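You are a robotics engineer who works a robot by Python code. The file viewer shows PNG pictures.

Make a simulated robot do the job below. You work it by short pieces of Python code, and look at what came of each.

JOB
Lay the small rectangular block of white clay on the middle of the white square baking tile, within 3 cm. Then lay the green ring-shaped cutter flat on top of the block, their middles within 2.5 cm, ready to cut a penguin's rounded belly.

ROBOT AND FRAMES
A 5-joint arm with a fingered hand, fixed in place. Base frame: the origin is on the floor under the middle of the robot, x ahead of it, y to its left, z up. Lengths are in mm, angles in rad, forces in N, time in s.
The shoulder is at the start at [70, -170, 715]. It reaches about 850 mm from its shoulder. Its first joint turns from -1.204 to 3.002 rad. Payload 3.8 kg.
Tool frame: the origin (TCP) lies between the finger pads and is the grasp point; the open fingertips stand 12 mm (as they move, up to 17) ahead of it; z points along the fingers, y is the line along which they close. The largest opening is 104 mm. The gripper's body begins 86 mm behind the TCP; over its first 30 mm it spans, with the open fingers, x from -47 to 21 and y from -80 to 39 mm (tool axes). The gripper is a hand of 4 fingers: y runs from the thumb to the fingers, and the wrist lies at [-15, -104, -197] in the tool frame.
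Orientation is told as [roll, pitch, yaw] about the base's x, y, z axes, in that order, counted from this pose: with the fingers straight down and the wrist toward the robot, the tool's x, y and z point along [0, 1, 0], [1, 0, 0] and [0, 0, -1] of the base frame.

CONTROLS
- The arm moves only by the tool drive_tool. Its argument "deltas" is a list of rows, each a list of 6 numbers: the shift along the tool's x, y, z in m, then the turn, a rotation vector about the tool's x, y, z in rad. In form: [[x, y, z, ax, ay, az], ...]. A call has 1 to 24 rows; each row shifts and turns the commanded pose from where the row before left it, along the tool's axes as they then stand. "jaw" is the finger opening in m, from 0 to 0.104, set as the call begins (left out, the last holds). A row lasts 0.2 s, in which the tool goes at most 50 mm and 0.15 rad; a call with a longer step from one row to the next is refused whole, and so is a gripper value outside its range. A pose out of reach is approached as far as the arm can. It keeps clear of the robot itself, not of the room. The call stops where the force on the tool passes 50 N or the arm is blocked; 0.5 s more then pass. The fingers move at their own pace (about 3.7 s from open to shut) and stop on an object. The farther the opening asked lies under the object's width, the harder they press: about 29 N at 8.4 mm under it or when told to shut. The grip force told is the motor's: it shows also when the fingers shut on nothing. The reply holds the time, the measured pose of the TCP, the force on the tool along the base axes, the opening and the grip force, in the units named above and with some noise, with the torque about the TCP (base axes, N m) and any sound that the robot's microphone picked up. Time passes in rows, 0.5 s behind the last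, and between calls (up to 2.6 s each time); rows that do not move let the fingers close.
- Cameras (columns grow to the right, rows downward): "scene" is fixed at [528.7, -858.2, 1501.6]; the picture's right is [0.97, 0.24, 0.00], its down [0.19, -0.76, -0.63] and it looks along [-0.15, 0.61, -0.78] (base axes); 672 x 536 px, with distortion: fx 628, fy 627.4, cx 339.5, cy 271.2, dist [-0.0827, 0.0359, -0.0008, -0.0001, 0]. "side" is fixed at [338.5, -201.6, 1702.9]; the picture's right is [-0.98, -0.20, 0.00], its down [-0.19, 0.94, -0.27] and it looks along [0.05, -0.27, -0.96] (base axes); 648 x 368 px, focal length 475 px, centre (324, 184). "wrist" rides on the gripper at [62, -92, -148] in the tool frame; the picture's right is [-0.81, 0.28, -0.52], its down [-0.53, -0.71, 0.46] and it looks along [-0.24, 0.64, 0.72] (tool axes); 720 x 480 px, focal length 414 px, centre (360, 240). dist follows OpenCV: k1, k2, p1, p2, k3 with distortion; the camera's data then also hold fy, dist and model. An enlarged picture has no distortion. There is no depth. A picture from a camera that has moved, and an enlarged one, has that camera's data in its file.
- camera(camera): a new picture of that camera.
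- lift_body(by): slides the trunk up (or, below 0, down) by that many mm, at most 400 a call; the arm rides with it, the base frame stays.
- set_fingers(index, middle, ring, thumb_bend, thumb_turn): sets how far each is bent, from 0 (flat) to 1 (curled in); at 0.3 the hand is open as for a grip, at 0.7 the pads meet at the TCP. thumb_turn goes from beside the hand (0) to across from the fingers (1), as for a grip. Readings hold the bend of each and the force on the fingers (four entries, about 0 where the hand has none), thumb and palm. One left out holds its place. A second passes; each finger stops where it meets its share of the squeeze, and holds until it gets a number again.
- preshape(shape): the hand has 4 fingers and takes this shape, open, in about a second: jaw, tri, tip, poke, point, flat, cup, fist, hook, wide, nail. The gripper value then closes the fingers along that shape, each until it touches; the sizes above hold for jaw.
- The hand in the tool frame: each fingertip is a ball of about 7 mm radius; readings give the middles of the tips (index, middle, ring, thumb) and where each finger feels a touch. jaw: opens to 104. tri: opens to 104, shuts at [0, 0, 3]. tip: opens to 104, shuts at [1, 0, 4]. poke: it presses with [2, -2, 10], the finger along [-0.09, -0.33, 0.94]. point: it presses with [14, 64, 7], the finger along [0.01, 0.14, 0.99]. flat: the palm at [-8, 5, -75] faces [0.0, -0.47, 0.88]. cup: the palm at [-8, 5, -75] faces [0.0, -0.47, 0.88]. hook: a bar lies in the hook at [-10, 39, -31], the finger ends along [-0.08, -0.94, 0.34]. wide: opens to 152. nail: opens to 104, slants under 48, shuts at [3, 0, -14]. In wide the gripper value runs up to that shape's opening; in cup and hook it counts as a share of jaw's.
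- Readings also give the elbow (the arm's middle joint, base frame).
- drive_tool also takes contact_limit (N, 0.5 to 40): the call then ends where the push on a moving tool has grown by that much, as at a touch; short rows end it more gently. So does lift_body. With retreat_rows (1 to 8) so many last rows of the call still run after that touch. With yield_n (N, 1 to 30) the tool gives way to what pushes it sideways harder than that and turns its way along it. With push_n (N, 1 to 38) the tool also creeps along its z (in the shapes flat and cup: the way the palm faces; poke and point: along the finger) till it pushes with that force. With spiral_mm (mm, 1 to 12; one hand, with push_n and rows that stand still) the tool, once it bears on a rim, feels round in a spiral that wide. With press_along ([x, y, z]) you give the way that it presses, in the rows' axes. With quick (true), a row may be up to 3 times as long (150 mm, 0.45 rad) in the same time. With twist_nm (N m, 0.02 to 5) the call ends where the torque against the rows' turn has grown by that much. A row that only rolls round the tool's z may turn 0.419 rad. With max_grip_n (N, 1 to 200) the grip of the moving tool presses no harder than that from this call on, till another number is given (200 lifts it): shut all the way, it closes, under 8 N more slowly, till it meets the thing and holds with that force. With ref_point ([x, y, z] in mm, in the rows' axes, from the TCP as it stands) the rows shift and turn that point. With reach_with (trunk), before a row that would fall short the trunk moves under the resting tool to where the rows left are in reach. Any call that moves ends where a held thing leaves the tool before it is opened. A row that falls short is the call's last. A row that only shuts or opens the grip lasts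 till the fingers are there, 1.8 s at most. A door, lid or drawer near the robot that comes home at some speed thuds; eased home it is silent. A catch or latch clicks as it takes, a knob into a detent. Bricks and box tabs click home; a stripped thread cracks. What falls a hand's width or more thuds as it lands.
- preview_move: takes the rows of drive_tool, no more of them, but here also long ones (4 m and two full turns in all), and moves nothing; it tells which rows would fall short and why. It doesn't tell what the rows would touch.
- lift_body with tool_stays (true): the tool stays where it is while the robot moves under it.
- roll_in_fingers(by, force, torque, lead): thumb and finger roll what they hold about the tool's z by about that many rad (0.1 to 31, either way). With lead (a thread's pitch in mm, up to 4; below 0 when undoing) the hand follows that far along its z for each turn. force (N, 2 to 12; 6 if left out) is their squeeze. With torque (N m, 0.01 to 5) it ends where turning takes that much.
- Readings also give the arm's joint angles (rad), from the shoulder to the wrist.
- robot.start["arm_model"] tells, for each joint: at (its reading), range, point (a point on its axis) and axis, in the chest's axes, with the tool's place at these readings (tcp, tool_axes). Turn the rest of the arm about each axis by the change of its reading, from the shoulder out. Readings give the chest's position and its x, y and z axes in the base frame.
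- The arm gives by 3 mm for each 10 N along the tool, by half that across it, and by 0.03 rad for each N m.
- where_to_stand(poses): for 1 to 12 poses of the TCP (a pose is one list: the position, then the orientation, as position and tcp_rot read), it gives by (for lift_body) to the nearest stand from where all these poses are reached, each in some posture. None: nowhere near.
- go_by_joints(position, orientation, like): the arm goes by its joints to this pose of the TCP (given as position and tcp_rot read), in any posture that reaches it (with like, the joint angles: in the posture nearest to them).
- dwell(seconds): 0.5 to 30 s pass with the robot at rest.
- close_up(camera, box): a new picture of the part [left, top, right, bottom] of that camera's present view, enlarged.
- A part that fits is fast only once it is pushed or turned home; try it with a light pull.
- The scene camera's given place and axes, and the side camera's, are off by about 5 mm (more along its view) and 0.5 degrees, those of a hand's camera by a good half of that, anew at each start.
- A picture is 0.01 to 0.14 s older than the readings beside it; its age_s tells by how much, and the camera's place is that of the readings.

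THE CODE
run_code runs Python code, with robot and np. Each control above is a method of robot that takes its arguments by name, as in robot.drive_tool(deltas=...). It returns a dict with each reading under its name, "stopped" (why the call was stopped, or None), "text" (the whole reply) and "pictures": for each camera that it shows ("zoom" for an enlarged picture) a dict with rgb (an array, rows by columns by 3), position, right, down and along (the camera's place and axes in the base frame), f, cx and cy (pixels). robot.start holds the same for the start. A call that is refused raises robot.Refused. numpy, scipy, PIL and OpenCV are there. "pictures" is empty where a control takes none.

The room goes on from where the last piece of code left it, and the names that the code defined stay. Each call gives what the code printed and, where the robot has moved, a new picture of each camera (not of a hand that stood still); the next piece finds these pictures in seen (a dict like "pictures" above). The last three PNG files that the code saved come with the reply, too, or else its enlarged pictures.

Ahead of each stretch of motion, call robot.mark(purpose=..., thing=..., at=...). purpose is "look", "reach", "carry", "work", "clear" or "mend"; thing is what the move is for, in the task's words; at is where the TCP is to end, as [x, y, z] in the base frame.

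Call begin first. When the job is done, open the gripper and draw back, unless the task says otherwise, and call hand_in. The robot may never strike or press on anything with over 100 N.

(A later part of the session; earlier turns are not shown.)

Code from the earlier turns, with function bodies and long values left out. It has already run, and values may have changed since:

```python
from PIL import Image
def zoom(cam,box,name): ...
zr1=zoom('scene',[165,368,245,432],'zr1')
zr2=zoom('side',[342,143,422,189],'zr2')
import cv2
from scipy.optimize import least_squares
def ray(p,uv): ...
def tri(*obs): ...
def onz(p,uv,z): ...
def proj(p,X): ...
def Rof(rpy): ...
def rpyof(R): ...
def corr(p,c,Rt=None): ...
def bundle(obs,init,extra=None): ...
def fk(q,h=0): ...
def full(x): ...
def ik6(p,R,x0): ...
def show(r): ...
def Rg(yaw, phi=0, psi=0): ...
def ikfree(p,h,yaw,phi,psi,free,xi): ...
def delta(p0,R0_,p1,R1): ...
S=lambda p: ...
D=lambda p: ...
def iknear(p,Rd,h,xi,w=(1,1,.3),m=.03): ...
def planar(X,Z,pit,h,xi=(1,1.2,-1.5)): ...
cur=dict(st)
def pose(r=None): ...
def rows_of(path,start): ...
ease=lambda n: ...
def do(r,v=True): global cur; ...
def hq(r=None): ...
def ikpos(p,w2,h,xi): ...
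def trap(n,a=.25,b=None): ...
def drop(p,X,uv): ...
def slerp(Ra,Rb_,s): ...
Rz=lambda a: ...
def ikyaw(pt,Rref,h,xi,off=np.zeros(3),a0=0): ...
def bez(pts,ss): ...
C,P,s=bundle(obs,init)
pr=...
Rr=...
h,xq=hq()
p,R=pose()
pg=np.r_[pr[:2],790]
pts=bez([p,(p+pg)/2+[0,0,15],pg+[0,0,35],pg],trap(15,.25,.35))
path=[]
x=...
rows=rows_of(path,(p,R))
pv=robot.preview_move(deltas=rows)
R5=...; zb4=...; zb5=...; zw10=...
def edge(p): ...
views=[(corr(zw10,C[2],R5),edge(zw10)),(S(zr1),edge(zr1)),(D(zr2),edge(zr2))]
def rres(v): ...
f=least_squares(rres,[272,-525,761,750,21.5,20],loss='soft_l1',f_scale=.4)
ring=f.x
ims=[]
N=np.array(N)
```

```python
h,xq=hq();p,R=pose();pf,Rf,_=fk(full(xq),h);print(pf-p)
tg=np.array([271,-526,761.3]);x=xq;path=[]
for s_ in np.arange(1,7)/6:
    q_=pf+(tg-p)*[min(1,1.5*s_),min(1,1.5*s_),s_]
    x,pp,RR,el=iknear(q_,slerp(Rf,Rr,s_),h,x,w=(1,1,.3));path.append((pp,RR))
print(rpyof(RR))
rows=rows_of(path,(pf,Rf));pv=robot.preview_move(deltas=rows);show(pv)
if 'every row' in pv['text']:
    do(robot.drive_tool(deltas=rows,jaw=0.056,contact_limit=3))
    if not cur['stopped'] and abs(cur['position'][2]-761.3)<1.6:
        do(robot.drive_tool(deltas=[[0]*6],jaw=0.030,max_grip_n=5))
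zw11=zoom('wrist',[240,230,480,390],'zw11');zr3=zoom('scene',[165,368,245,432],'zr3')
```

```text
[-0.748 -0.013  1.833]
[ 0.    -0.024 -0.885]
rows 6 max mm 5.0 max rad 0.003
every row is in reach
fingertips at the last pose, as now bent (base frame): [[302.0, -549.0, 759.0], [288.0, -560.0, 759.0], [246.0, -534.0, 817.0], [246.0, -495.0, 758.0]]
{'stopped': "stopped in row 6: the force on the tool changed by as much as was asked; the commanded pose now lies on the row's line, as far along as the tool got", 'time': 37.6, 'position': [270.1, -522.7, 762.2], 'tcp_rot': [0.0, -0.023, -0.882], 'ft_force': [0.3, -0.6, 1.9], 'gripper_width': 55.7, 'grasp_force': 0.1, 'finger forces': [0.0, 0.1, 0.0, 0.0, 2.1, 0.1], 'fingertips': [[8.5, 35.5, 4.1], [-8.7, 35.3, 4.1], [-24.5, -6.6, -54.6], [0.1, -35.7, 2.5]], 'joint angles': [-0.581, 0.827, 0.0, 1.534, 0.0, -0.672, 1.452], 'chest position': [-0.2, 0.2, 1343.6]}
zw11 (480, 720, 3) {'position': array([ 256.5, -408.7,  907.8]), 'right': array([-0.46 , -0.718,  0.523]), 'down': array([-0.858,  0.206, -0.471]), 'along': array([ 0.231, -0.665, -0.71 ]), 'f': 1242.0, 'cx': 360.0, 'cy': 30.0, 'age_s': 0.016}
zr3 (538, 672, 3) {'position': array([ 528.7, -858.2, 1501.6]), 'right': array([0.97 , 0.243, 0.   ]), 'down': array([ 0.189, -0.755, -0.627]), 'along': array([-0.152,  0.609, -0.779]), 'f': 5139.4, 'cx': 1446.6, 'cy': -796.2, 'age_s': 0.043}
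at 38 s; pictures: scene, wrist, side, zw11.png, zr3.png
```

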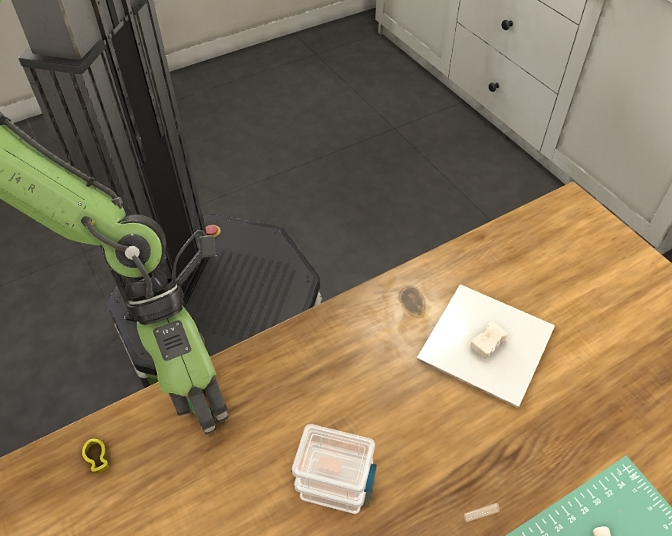

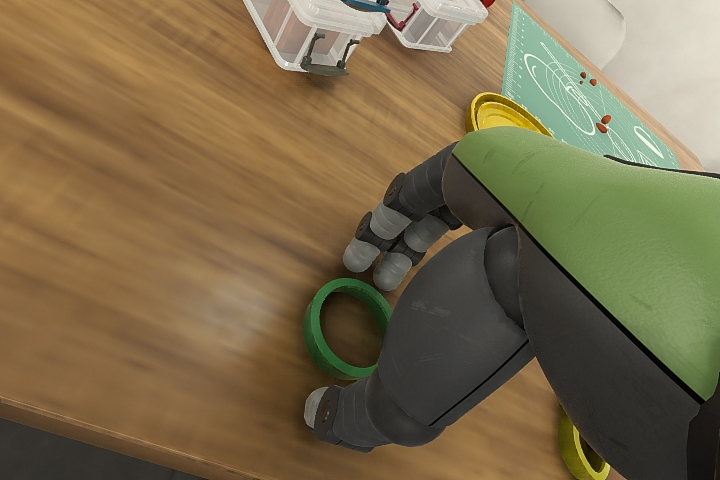

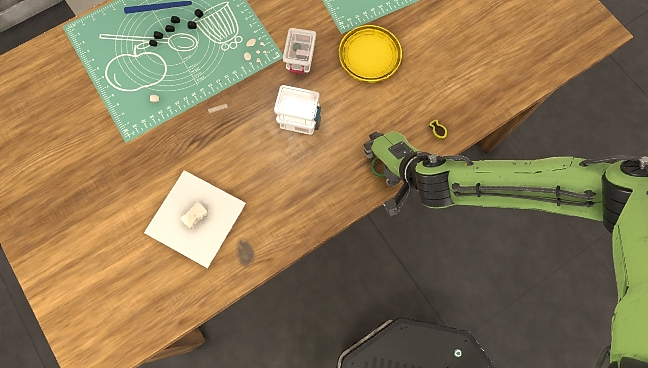

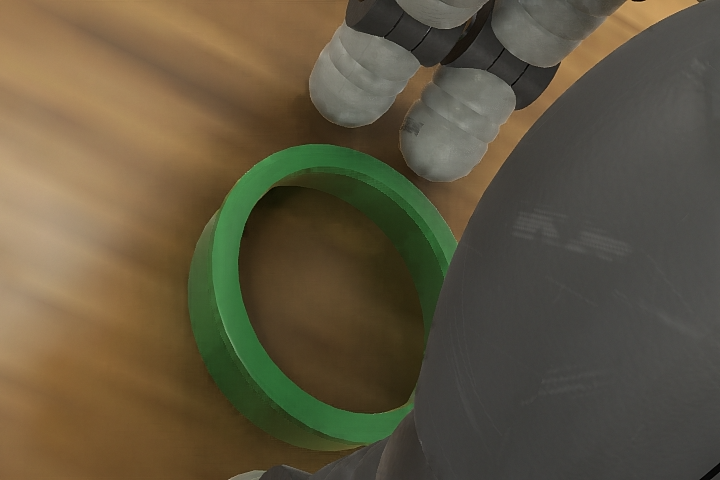

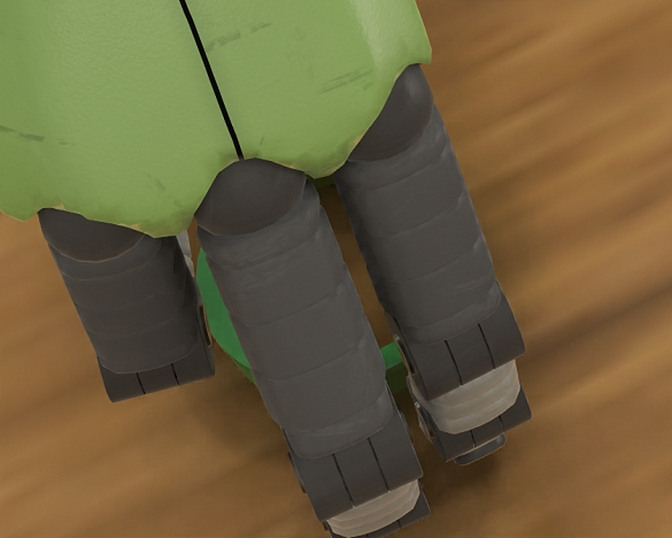

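```python
do(robot.drive_tool(deltas=[[-.0006,.0015,-.0008,0,0,0],[0]*6,[0]*6,[0]*6,[0]*6],jaw=0.030,max_grip_n=5));print(cur['text'])
zw12=zoom('wrist',[240,240,480,400],'zw12')
```

```text
{'stopped': None, 'time': 38.9, 'position': [272.3, -526.4, 763.0], 'tcp_rot': [0.0, -0.027, -0.884], 'ft_force': [-0.7, 0.1, -0.2], 'gripper_width': 34.6, 'grasp_force': 5.1, 'finger forces': [2.3, 2.6, 0.0, 0.0, 5.0, 0.0], 'fingertips': [[8.8, 24.0, 4.7], [-9.0, 24.9, 4.7], [-25.4, -6.6, -62.3], [-0.4, -26.9, 2.8]], 'joint angles': [-0.576, 0.829, 0.0, 1.527, 0.0, -0.668, 1.452], 'chest position': [-0.1, 0.0, 1343.6]}
time: 38.9
position: [272.3, -526.4, 763.0]
tcp_rot: [0.0, -0.027, -0.884]
ft_force: [-0.7, 0.1, -0.2]
mean force: [0.05, -0.14, -0.03]
torque: [0.0, 0.02, -0.01]
gripper_width: 34.6
grasp_force: 5.1
shape: tri
bend: [0.57, 0.56, 0.99, 0.57, 1.0]
finger forces: [2.3, 2.6, 0.0, 0.0, 5.0, 0.0]
fingertips: [[8.8, 24.0, 4.7], [-9.0, 24.9, 4.7], [-25.4, -6.6, -62.3], [-0.4, -26.9, 2.8]]
touch: [[7.5, 18.8, 4.2], [-8.3, 19.5, 4.3], -, [-0.6, -20.3, 3.2]]
joint angles: [-0.576, 0.829, 0.0, 1.527, 0.0, -0.668, 1.452]
elbow: [-28.9, -421.5, 1135.1]
joints allow a turn about the tool's z of: [0.698, 0.0]
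trunk travel left (down, up): [-796.0, 144.0]
chest position: [-0.1, 0.0, 1343.6]
chest axes: [[1.0, 0.0, 0.0], [0.0, 1.0, 0.0002], [0.0, -0.0002, 1.0]]
zw12 (480, 720, 3) {'position': array([ 259. , -412.5,  909. ]), 'right': array([-0.462, -0.715,  0.524]), 'down': array([-0.856,  0.204, -0.475]), 'along': array([ 0.233, -0.668, -0.707]), 'f': 1242.0, 'cx': 360.0, 'cy': 0.0, 'age_s': 0.022}
at 39 s; pictures: scene, wrist, side, zw12.png
```

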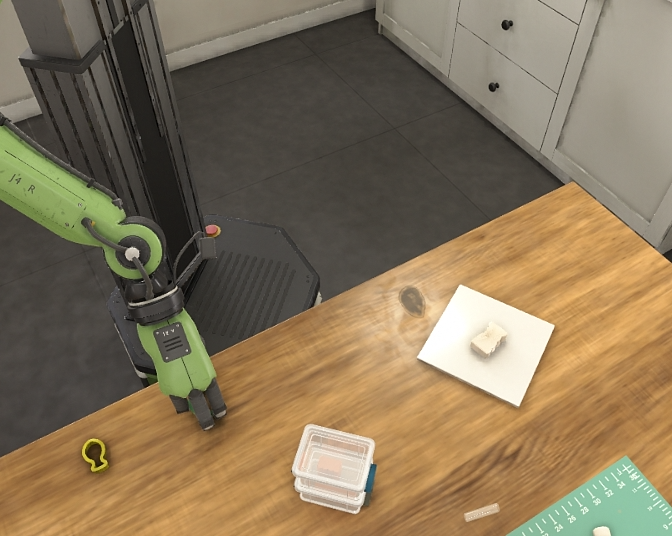

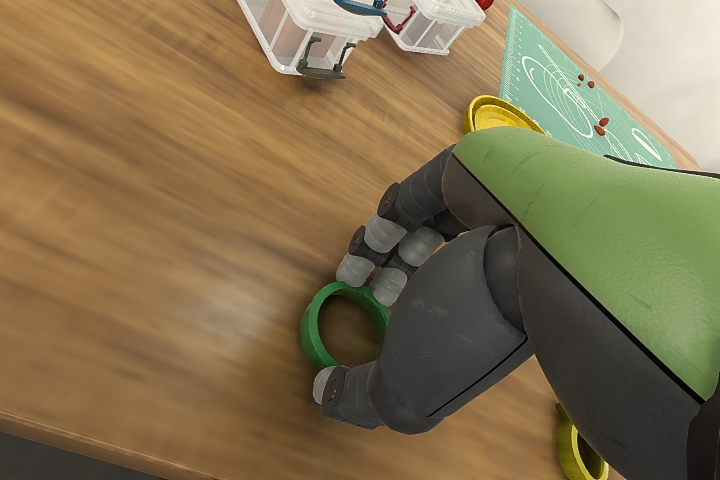

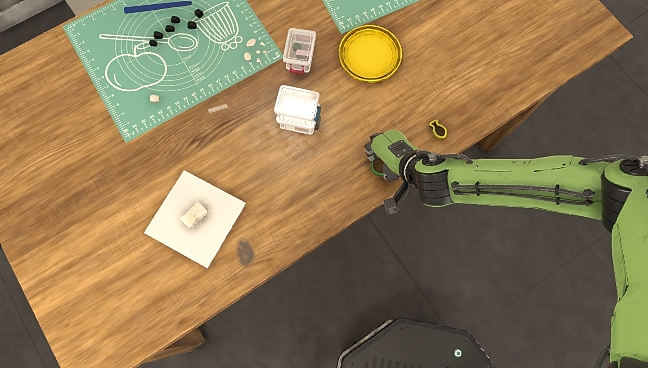

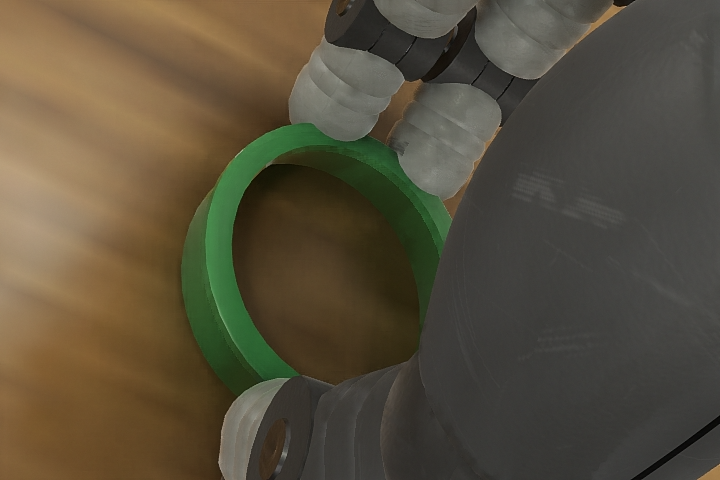

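```python
h,xq=hq();p,R=pose();pf,Rf,_=fk(full(xq),h);print(pf-p)
Pgr,Rgr=p.copy(),R.copy()
offr=np.array([-1.2,.2,0]);Nc=N[:4].mean(0)
xt,e=ikyaw(np.array([Nc[0],Nc[1],793]),R,h,np.array([.5,.26,.8,-.69,.37]),offr,.46);pt,Rt,_=fk(full(xt),h);print(xt,e,pt,rpyof(Rt))
pts=bez([p,p+[0,0,85],pt+[0,0,60],pt],ease(19));x=xq;path=[]
for q_ in pts:
    f_=np.linalg.norm((q_-p)[:2])/np.linalg.norm((pt-p)[:2])
    x,pp,RR,el=iknear(q_,Rz(f_*xt[5])@R,h,x,w=(1,1,.7),m=.05);path.append((pp,RR));print(pp.round(1),rpyof(RR),x)
rows=rows_of(path,(p,R));pv=robot.preview_move(deltas=rows);show(pv)
if 'every row' in pv['text']:
    robot.mark(purpose='carry',thing='green ring-shaped cutter',at=[624,-345,785])
    do(robot.drive_tool(deltas=rows));print(cur.get('touch'))
    zw13=zoom('wrist',[240,240,480,400],'zw13');zb6=zoom('scene',[446,308,526,372],'zb6')
```

```text
[-0.515 -0.293  1.229]
[ 0.491  0.265  0.869 -0.737  0.381  0.453] 4.812063683172614e-13 [ 623.804 -345.244  792.995] [-0.    -0.027 -0.431]
[ 272.4 -526.3  765.9] [-0.    -0.028 -0.884] [-0.579  0.833  1.534 -0.673  1.457]
[ 274.5 -525.3  774.3] [-0.    -0.032 -0.882] [-0.597  0.856  1.569 -0.694  1.482]
[ 281.9 -521.4  785.9] [ 0.    -0.042 -0.872] [-0.608  0.88   1.615 -0.726  1.498]
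[ 295.9 -514.2  797.4] [ 0.    -0.056 -0.856] [-0.594  0.888  1.659 -0.767  1.485]
[ 315.4 -504.2  807.4] [-0.002 -0.073 -0.835] [-0.552  0.873  1.693 -0.814  1.436]
[ 339.2 -491.9  815.8] [-0.008 -0.089 -0.813] [-0.483  0.833  1.715 -0.87   1.352]
[ 366.5 -477.9  822.5] [-0.017 -0.098 -0.791] [-0.391  0.774  1.72  -0.929  1.242]
[ 396.1 -462.6  827.6] [-0.027 -0.098 -0.767] [-0.285  0.703  1.706 -0.984  1.118]
[ 427.2 -446.5  831. ] [-0.034 -0.091 -0.736] [-0.176  0.63   1.671 -1.025  0.992]
[ 458.9 -430.2  832.8] [-0.036 -0.078 -0.697] [-0.07   0.56   1.617 -1.046  0.873]
[ 490.2 -414.1  833.1] [-0.034 -0.066 -0.653] [ 0.031  0.497  1.545 -1.047  0.765]
[ 520.1 -398.7  831.8] [-0.03  -0.054 -0.608] [ 0.125  0.44   1.46  -1.031  0.669]
[ 547.9 -384.4  829. ] [-0.024 -0.045 -0.563] [ 0.211  0.391  1.364 -1.     0.587]
[ 572.6 -371.6  824.8] [-0.018 -0.038 -0.522] [ 0.289  0.35   1.26  -0.958  0.519]
[ 593.5 -360.9  819.1] [-0.012 -0.034 -0.487] [ 0.358  0.317  1.152 -0.907  0.464]
[ 609.6 -352.6  811.9] [-0.007 -0.03  -0.459] [ 0.418  0.292  1.046 -0.851  0.423]
[ 619.8 -347.3  803.5] [-0.003 -0.028 -0.44 ] [ 0.462  0.275  0.951 -0.794  0.395]
[ 623.5 -345.4  795.9] [-0.001 -0.027 -0.432] [ 0.486  0.267  0.887 -0.752  0.383]
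[ 623.8 -345.2  793. ] [-0.    -0.027 -0.431] [ 0.491  0.265  0.869 -0.737  0.381]
rows 19 max mm 35.7 max rad 0.048
every row is in reach
fingertips at the last pose, as now bent (base frame): [[649.0, -348.0, 791.0], [643.0, -365.0, 791.0], [605.0, -366.0, 856.0], [599.0, -335.0, 790.0]]
{'stopped': None, 'time': 43.1, 'position': [625.1, -346.8, 793.9], 'tcp_rot': [-0.003, -0.03, -0.429], 'ft_force': [0.2, -0.6, -0.2], 'gripper_width': 36.0, 'grasp_force': 5.2, 'finger forces': [2.5, 2.5, 0.0, 0.0, 5.0, 0.0], 'fingertips': [[8.8, 24.0, 4.7], [-9.0, 24.9, 4.7], [-24.8, -4.6, -63.8], [-0.6, -26.4, 3.5]], 'joint angles': [0.489, 0.269, 0.0, 0.876, 0.0, -0.742, 0.382], 'chest position': [-0.0, 0.0, 1343.6]}
[[6.9, 18.8, 4.0], [-7.7, 19.4, 4.4], None, [-0.8, -21.3, 3.1]]
zw13 (480, 720, 3) {'position': array([ 562. , -248.2,  939.6]), 'right': array([-0.102, -0.844,  0.526]), 'down': array([-0.859, -0.193, -0.475]), 'along': array([ 0.502, -0.5  , -0.705]), 'f': 1242.0, 'cx': 360.0, 'cy': 0.0, 'age_s': 0.04}
zb6 (538, 672, 3) {'position': array([ 528.7, -858.2, 1501.6]), 'right': array([0.97 , 0.243, 0.   ]), 'down': array([ 0.189, -0.755, -0.627]), 'along': array([-0.152,  0.609, -0.779]), 'f': 5176.6, 'cx': -880.3, 'cy': -303.7, 'age_s': 0.033}
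at 43 s; pictures: scene, wrist, side, zw13.png, zb6.png
```

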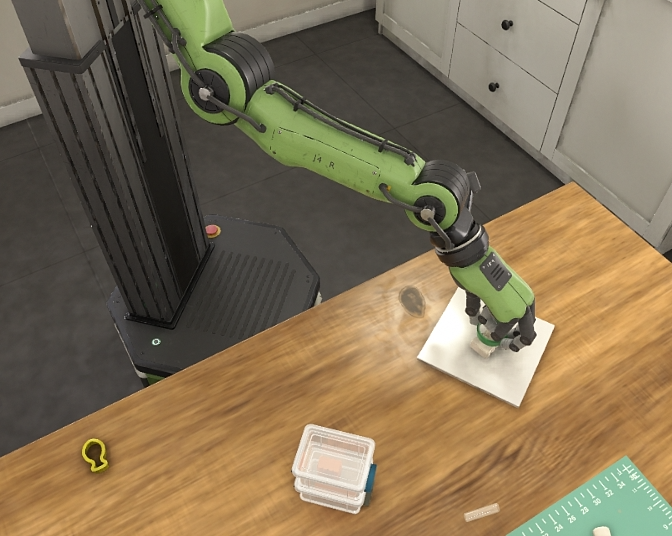

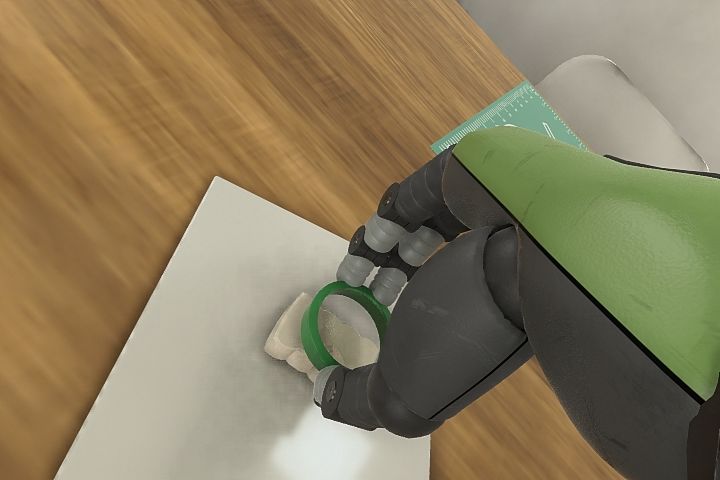

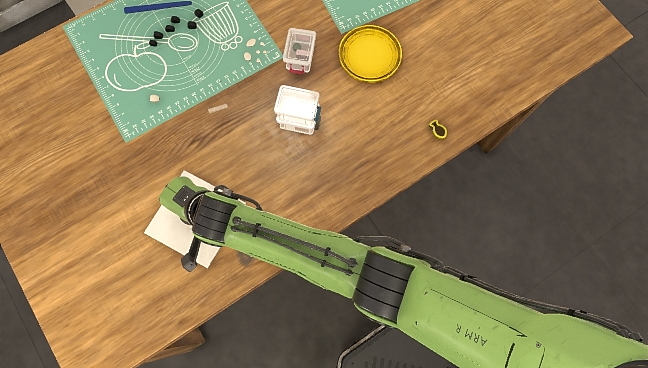

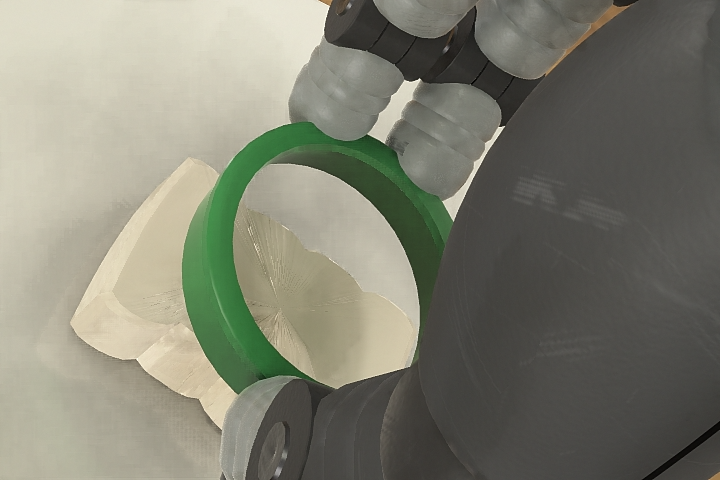

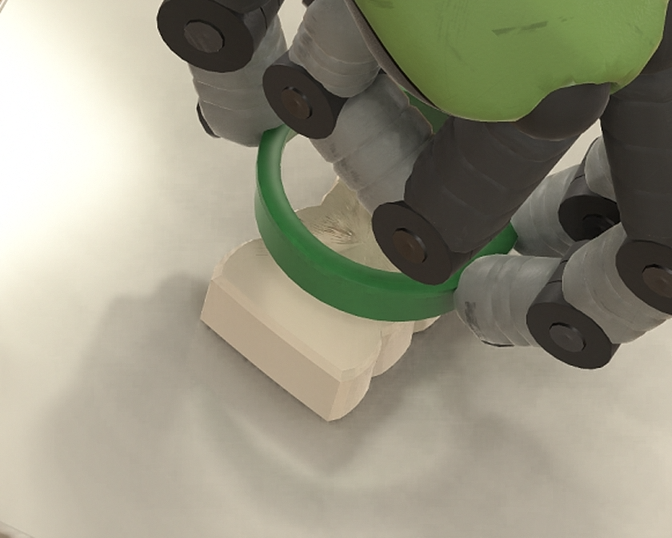

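```python
p,R=pose();zbot=p[2]-12.7
q=S(zb6);pts_=[onz(q,uv,zbot)[:2] for uv in[(258,225),(290,277),(340,310),(390,321),(440,316)]]
f=least_squares(lambda c:[np.linalg.norm(a-c)-20.5 for a in pts_],Nc[:2]);print('scene: ring',f.x,f.fun,'block',Nc,'by pose',p+R@offr)
qw=corr(zw13,C[2],R);pts_=[onz(qw,uv,zbot+11)[:2] for uv in[(310,121),(250,143),(214,192),(205,250),(222,320),(260,372),(447,212)]]
g=least_squares(lambda c:[np.linalg.norm(a-c)-21.6 for a in pts_],Nc[:2]);print('wrist: ring',g.x,g.fun,'block',onz(qw,(276,311),772.9),N[4])
```

```text
scene: ring [ 624.359 -347.012] [ 0.037 -0.04   0.041 -0.068  0.054] block [ 623.485 -346.418  771.024] by pose [ 624.783 -347.974  793.91 ]
wrist: ring [ 624.232 -346.389] [ 0.231 -0.133 -0.044  0.129  0.399  0.283  0.648] block [ 622.863 -345.841  772.9  ] [ 623.379 -346.73   772.886]
at 43 s; pictures: none, as the robot has not moved
```

```python
do(robot.lift_body(by=-9.5,contact_limit=1.5))
zb7=zoom('scene',[446,308,526,372],'zb7');zw14=zoom('wrist',[240,240,480,400],'zw14')
```

```text
{'stopped': None, 'time': 44.2, 'position': [624.0, -347.5, 784.3], 'tcp_rot': [-0.001, -0.031, -0.434], 'ft_force': [0.3, -1.0, -0.4], 'gripper_width': 36.0, 'grasp_force': 4.6, 'finger forces': [2.5, 2.6, 0.0, 0.0, 5.0, 0.1], 'fingertips': [[8.8, 24.0, 4.7], [-9.0, 24.9, 4.7], [-24.8, -4.6, -63.8], [-0.6, -26.4, 3.5]], 'joint angles': [0.489, 0.269, 0.0, 0.873, 0.0, -0.738, 0.382], 'chest position': [0.4, -0.6, 1334.2]}
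zb7 (538, 672, 3) {'position': array([ 528.7, -858.2, 1501.6]), 'right': array([0.97 , 0.243, 0.   ]), 'down': array([ 0.189, -0.755, -0.627]), 'along': array([-0.152,  0.609, -0.779]), 'f': 5176.6, 'cx': -880.3, 'cy': -303.7, 'age_s': 0.045}
zw14 (480, 720, 3) {'position': array([ 561.7, -249.9,  928.8]), 'right': array([-0.104, -0.845,  0.525]), 'down': array([-0.859, -0.19 , -0.475]), 'along': array([ 0.501, -0.501, -0.706]), 'f': 1242.0, 'cx': 360.0, 'cy': 0.0, 'age_s': 0.019}
at 44 s; pictures: scene, wrist, side, zb7.png, zw14.png
```

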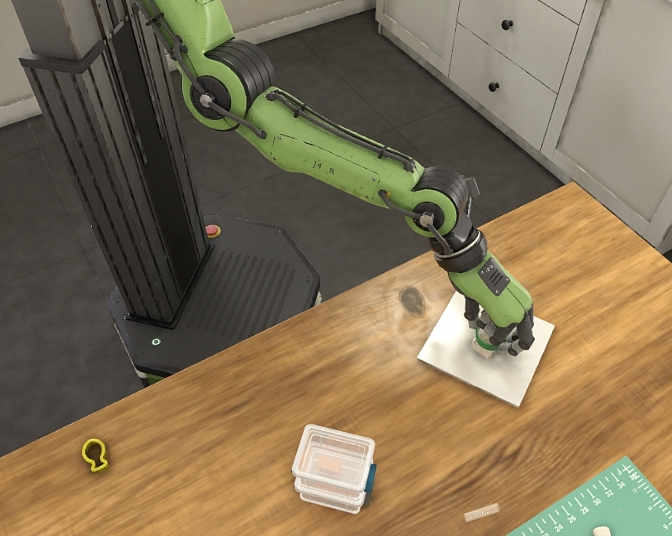

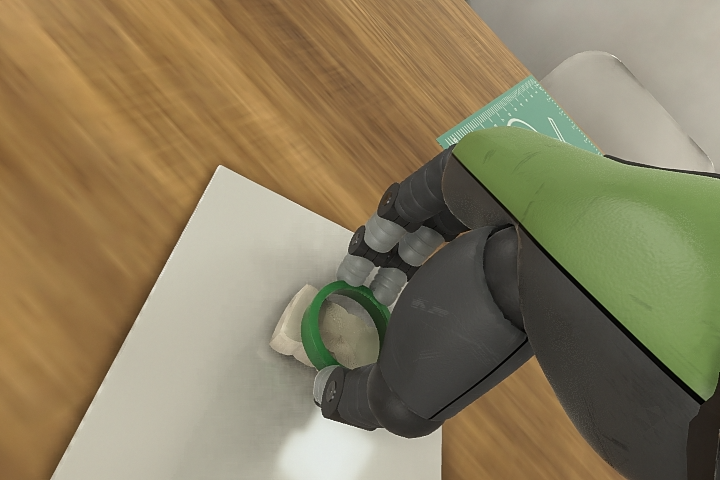

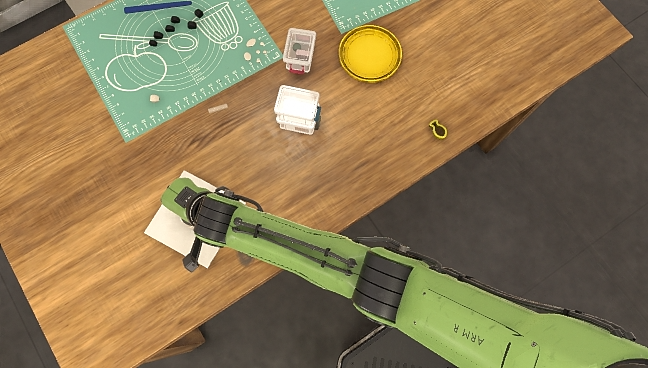

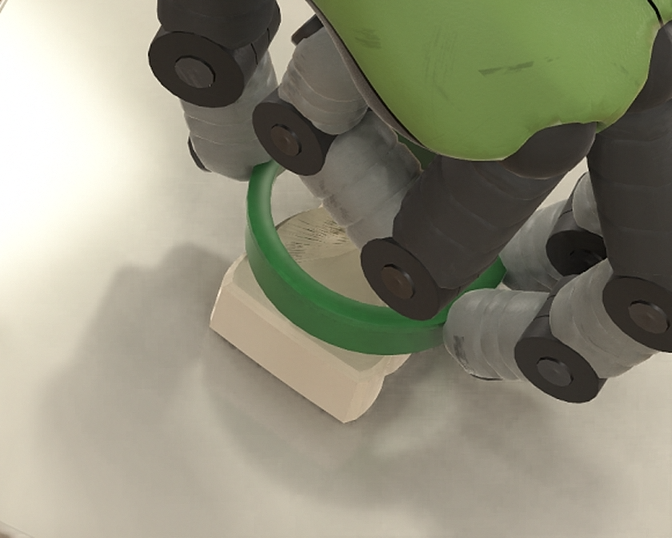

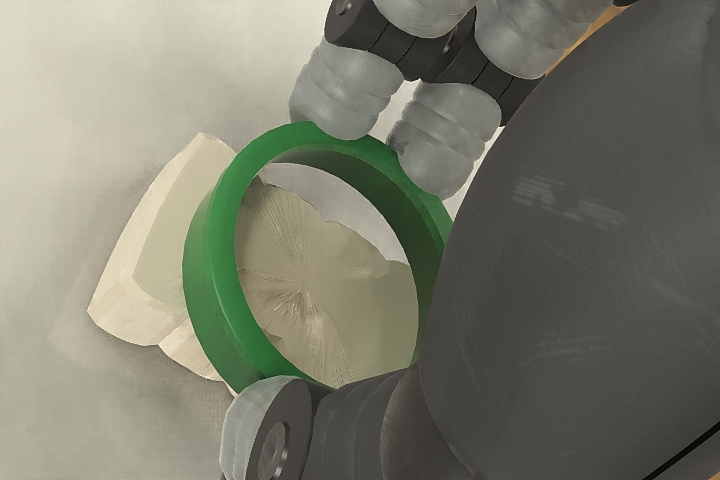

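```python
h,xq=hq();p,R=pose();pf,Rf,_=fk(full(xq),h)
pe=pf+[-25,95,150]
pts=bez([pf,pf+[0,0,60],pf+[0,0,110],pe],ease(10));x=xq;path=[]
for q_ in pts:
    x,pp,RR,el=iknear(q_,Rf,h,x,w=(1,1,.1),m=.05);path.append((pp,RR));print(pp.round(1),rpyof(RR),x)
rows=rows_of(path,(pf,Rf));pv=robot.preview_move(deltas=rows);show(pv)
if 'every row' in pv['text']:
    robot.mark(purpose='clear',thing='green ring-shaped cutter',at=[float(v) for v in pe.round()])
    do(robot.drive_tool(deltas=[[0]*6],jaw=0.060))
    do(robot.drive_tool(deltas=rows,jaw=0.085))
    zf1=zoom('scene',[446,308,526,372],'zf1');zf2=zoom('side',[155,197,235,243],'zf2')
```

```text
[ 623.8 -347.8  790. ] [-0.002 -0.03  -0.436] [ 0.483  0.271  0.9   -0.76   0.387]
[ 623.7 -347.7  804. ] [-0.001 -0.031 -0.445] [ 0.468  0.277  0.974 -0.822  0.399]
[ 623.5 -346.6  825.6] [-0.001 -0.031 -0.458] [ 0.452  0.285  1.076 -0.912  0.415]
[ 622.2 -341.7  852.4] [-0.001 -0.031 -0.467] [ 0.438  0.291  1.195 -1.018  0.426]
[ 618.9 -329.2  879.6] [-0.001 -0.031 -0.456] [ 0.423  0.286  1.32  -1.127  0.421]
[ 613.7 -309.4  901.9] [-0.002 -0.03  -0.422] [ 0.408  0.267  1.433 -1.217  0.394]
[ 608.  -287.8  917.6] [-0.003 -0.03  -0.375] [ 0.394  0.24   1.522 -1.283  0.354]
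[ 603.1 -269.3  927.7] [-0.003 -0.03  -0.329] [ 0.384  0.213  1.584 -1.326  0.314]
[ 599.9 -257.1  933.4] [-0.004 -0.029 -0.297] [ 0.378  0.194  1.62  -1.351  0.285]
[ 598.8 -252.8  935.3] [-0.004 -0.029 -0.285] [ 0.376  0.187  1.632 -1.358  0.274]
rows 10 max mm 30.200000000000003 max rad 0.047
every row is in reach
fingertips at the last pose, as now bent (base frame): [[625.0, -250.0, 931.0], [621.0, -268.0, 931.0], [586.0, -274.0, 998.0], [575.0, -245.0, 931.0]]
{'stopped': None, 'time': 46.0, 'position': [623.7, -347.5, 783.9], 'tcp_rot': [-0.001, -0.031, -0.434], 'ft_force': [-1.0, -0.4, 0.1], 'gripper_width': 59.8, 'grasp_force': 0.0, 'finger forces': [0.1, 0.0, 0.0, 0.0, 0.0, 0.1], 'fingertips': [[9.3, 36.7, 3.7], [-8.5, 37.5, 4.6], [-25.1, -6.8, -55.4], [-0.1, -38.7, 3.2]], 'joint angles': [0.489, 0.269, 0.0, 0.871, 0.0, -0.737, 0.382], 'chest position': [0.5, -0.6, 1334.3]}
{'stopped': None, 'time': 48.4, 'position': [598.9, -252.2, 935.3], 'tcp_rot': [-0.003, -0.029, -0.29], 'ft_force': [0.0, -0.2, -0.7], 'gripper_width': 86.1, 'grasp_force': 0.1, 'finger forces': [0.0, 0.0, 0.1, 0.0, 0.0, 0.1], 'fingertips': [[7.6, 49.9, 3.6], [-9.3, 49.5, 4.0], [-25.1, -6.8, -55.4], [-0.2, -50.4, 2.7]], 'joint angles': [0.377, 0.187, 0.0, 1.63, 0.0, -1.36, 0.278], 'chest position': [0.5, -0.7, 1334.3]}
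zf1 (538, 672, 3) {'position': array([ 528.7, -858.2, 1501.6]), 'right': array([0.97 , 0.243, 0.   ]), 'down': array([ 0.189, -0.755, -0.627]), 'along': array([-0.152,  0.609, -0.779]), 'f': 5176.6, 'cx': -880.3, 'cy': -303.7, 'age_s': 0.039}
zf2 (368, 648, 3) {'position': array([ 338.5, -201.6, 1702.9]), 'right': array([-0.98 , -0.201,  0.   ]), 'down': array([-0.193,  0.943, -0.273]), 'along': array([ 0.055, -0.267, -0.962]), 'f': 3799.3, 'cx': 1356.0, 'cy': -104.0, 'age_s': 0.019}
at 48 s; pictures: scene, wrist, side, zf1.png, zf2.png
```

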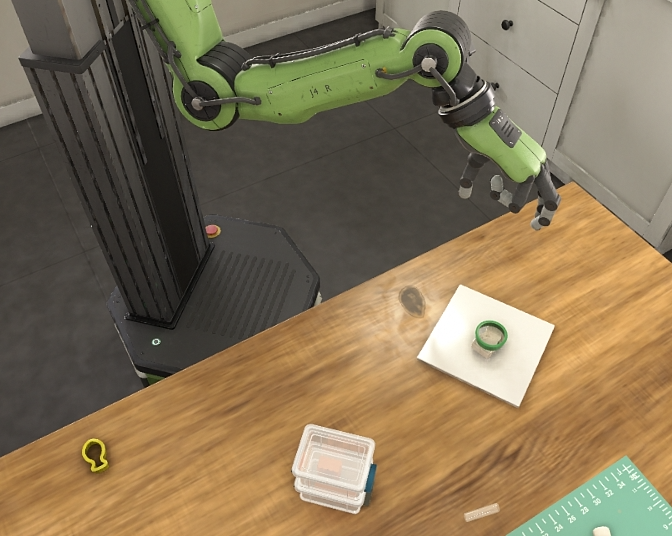

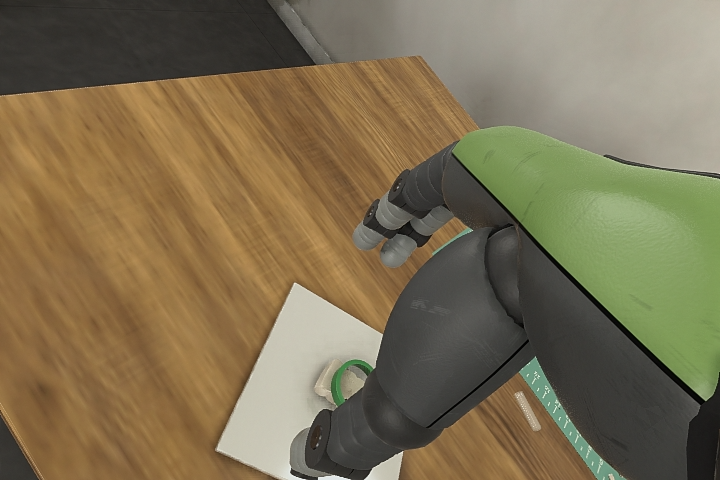

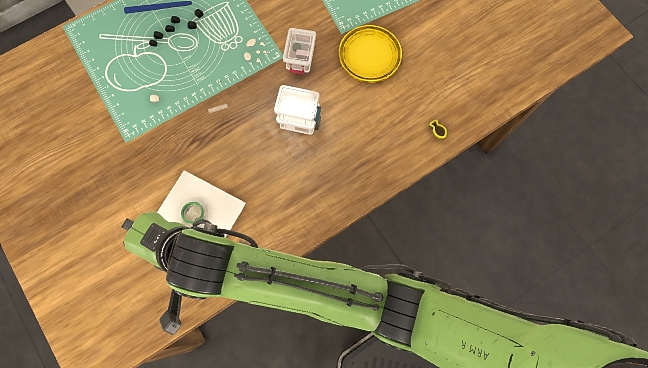

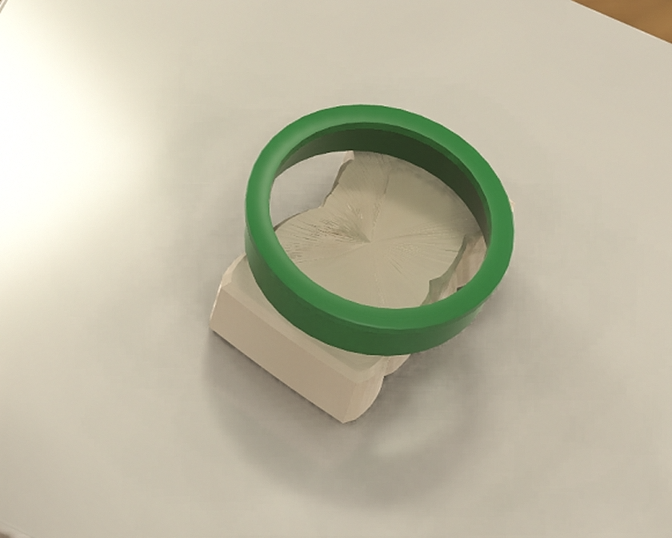

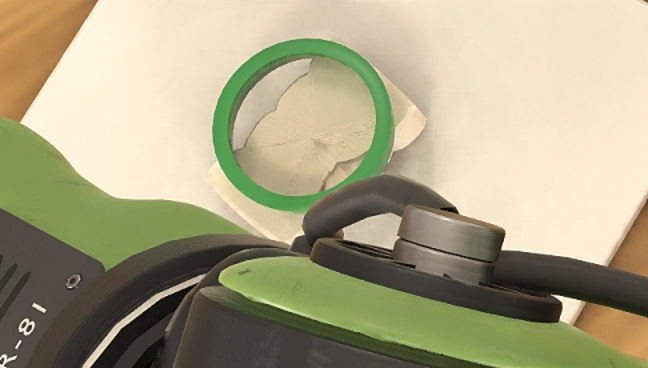

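```python
Xb,_=tri((S(zf1),(368,241)),(D(zf2),(317,140)));Tc=np.mean([P['T%d'%i] for i in range(4)],0)
views=[(S(zf1),edge(zf1)),(D(zf2),np.array([u for u in edge(zf2) if u[1]<170 or u[0]<300]))]
def rres2(v):
    c=v[:3];n=np.array([v[3],v[4],1.]);n/=np.linalg.norm(n);out=[]
    for q,e in views:
        for uv in e:
            o,d=ray(q,uv);ds=[]
            for cc,r_ in((c,21.6),(c-11*n,20.5)):
                X=o+d*((cc-o)@n)/(d@n);ds.append(np.linalg.norm(X-cc)-r_)
            out.append(min(ds))
    return out
f=least_squares(rres2,[623,-347,782,0,0],loss='soft_l1',f_scale=.3)
print('ring',f.x,np.std(f.fun),'tilt deg',np.degrees(np.hypot(*f.x[3:])),'block',Xb,'tile',Tc)
print('block-tile',np.linalg.norm((Xb-Tc)[:2]),'ring-block',np.linalg.norm((f.x[:3]-Xb)[:2]))
```

```text
ring [ 627.848 -329.014  754.977   -0.008   -0.207] 2.1742296185139116 tilt deg 11.84133204682225 block [ 623.492 -346.516  772.592] tile [ 623.218 -343.424  756.337]
block-tile 3.1044906505660403 ring-block 18.036758304601353
at 48 s; pictures: none, as the robot has not moved
```

```python
z2=dict(zf2);im=zf2['rgb'].copy();im[218:]=0;im[:,:200]=0;z2['rgb']=im
views=[(S(zf1),edge(zf1)),(D(zf2),np.array([u for u in edge(z2) if u[1]<130 or u[0]<300]))]
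f=least_squares(rres2,[623,-347,782,0,0],loss='soft_l1',f_scale=.3)
print('ring',f.x,np.std(f.fun),'tilt deg',np.degrees(np.hypot(*f.x[3:])),'ring-block',np.linalg.norm((f.x[:3]-Xb)[:2]))
```

```text
ring [ 624.209 -348.248  783.939   -0.008   -0.023] 0.2923915460748496 tilt deg 1.4064472438328857 ring-block 1.8741315092779784
at 48 s; pictures: none, as the robot has not moved
```

Request:
hand_in()

```text
Handed in.
```

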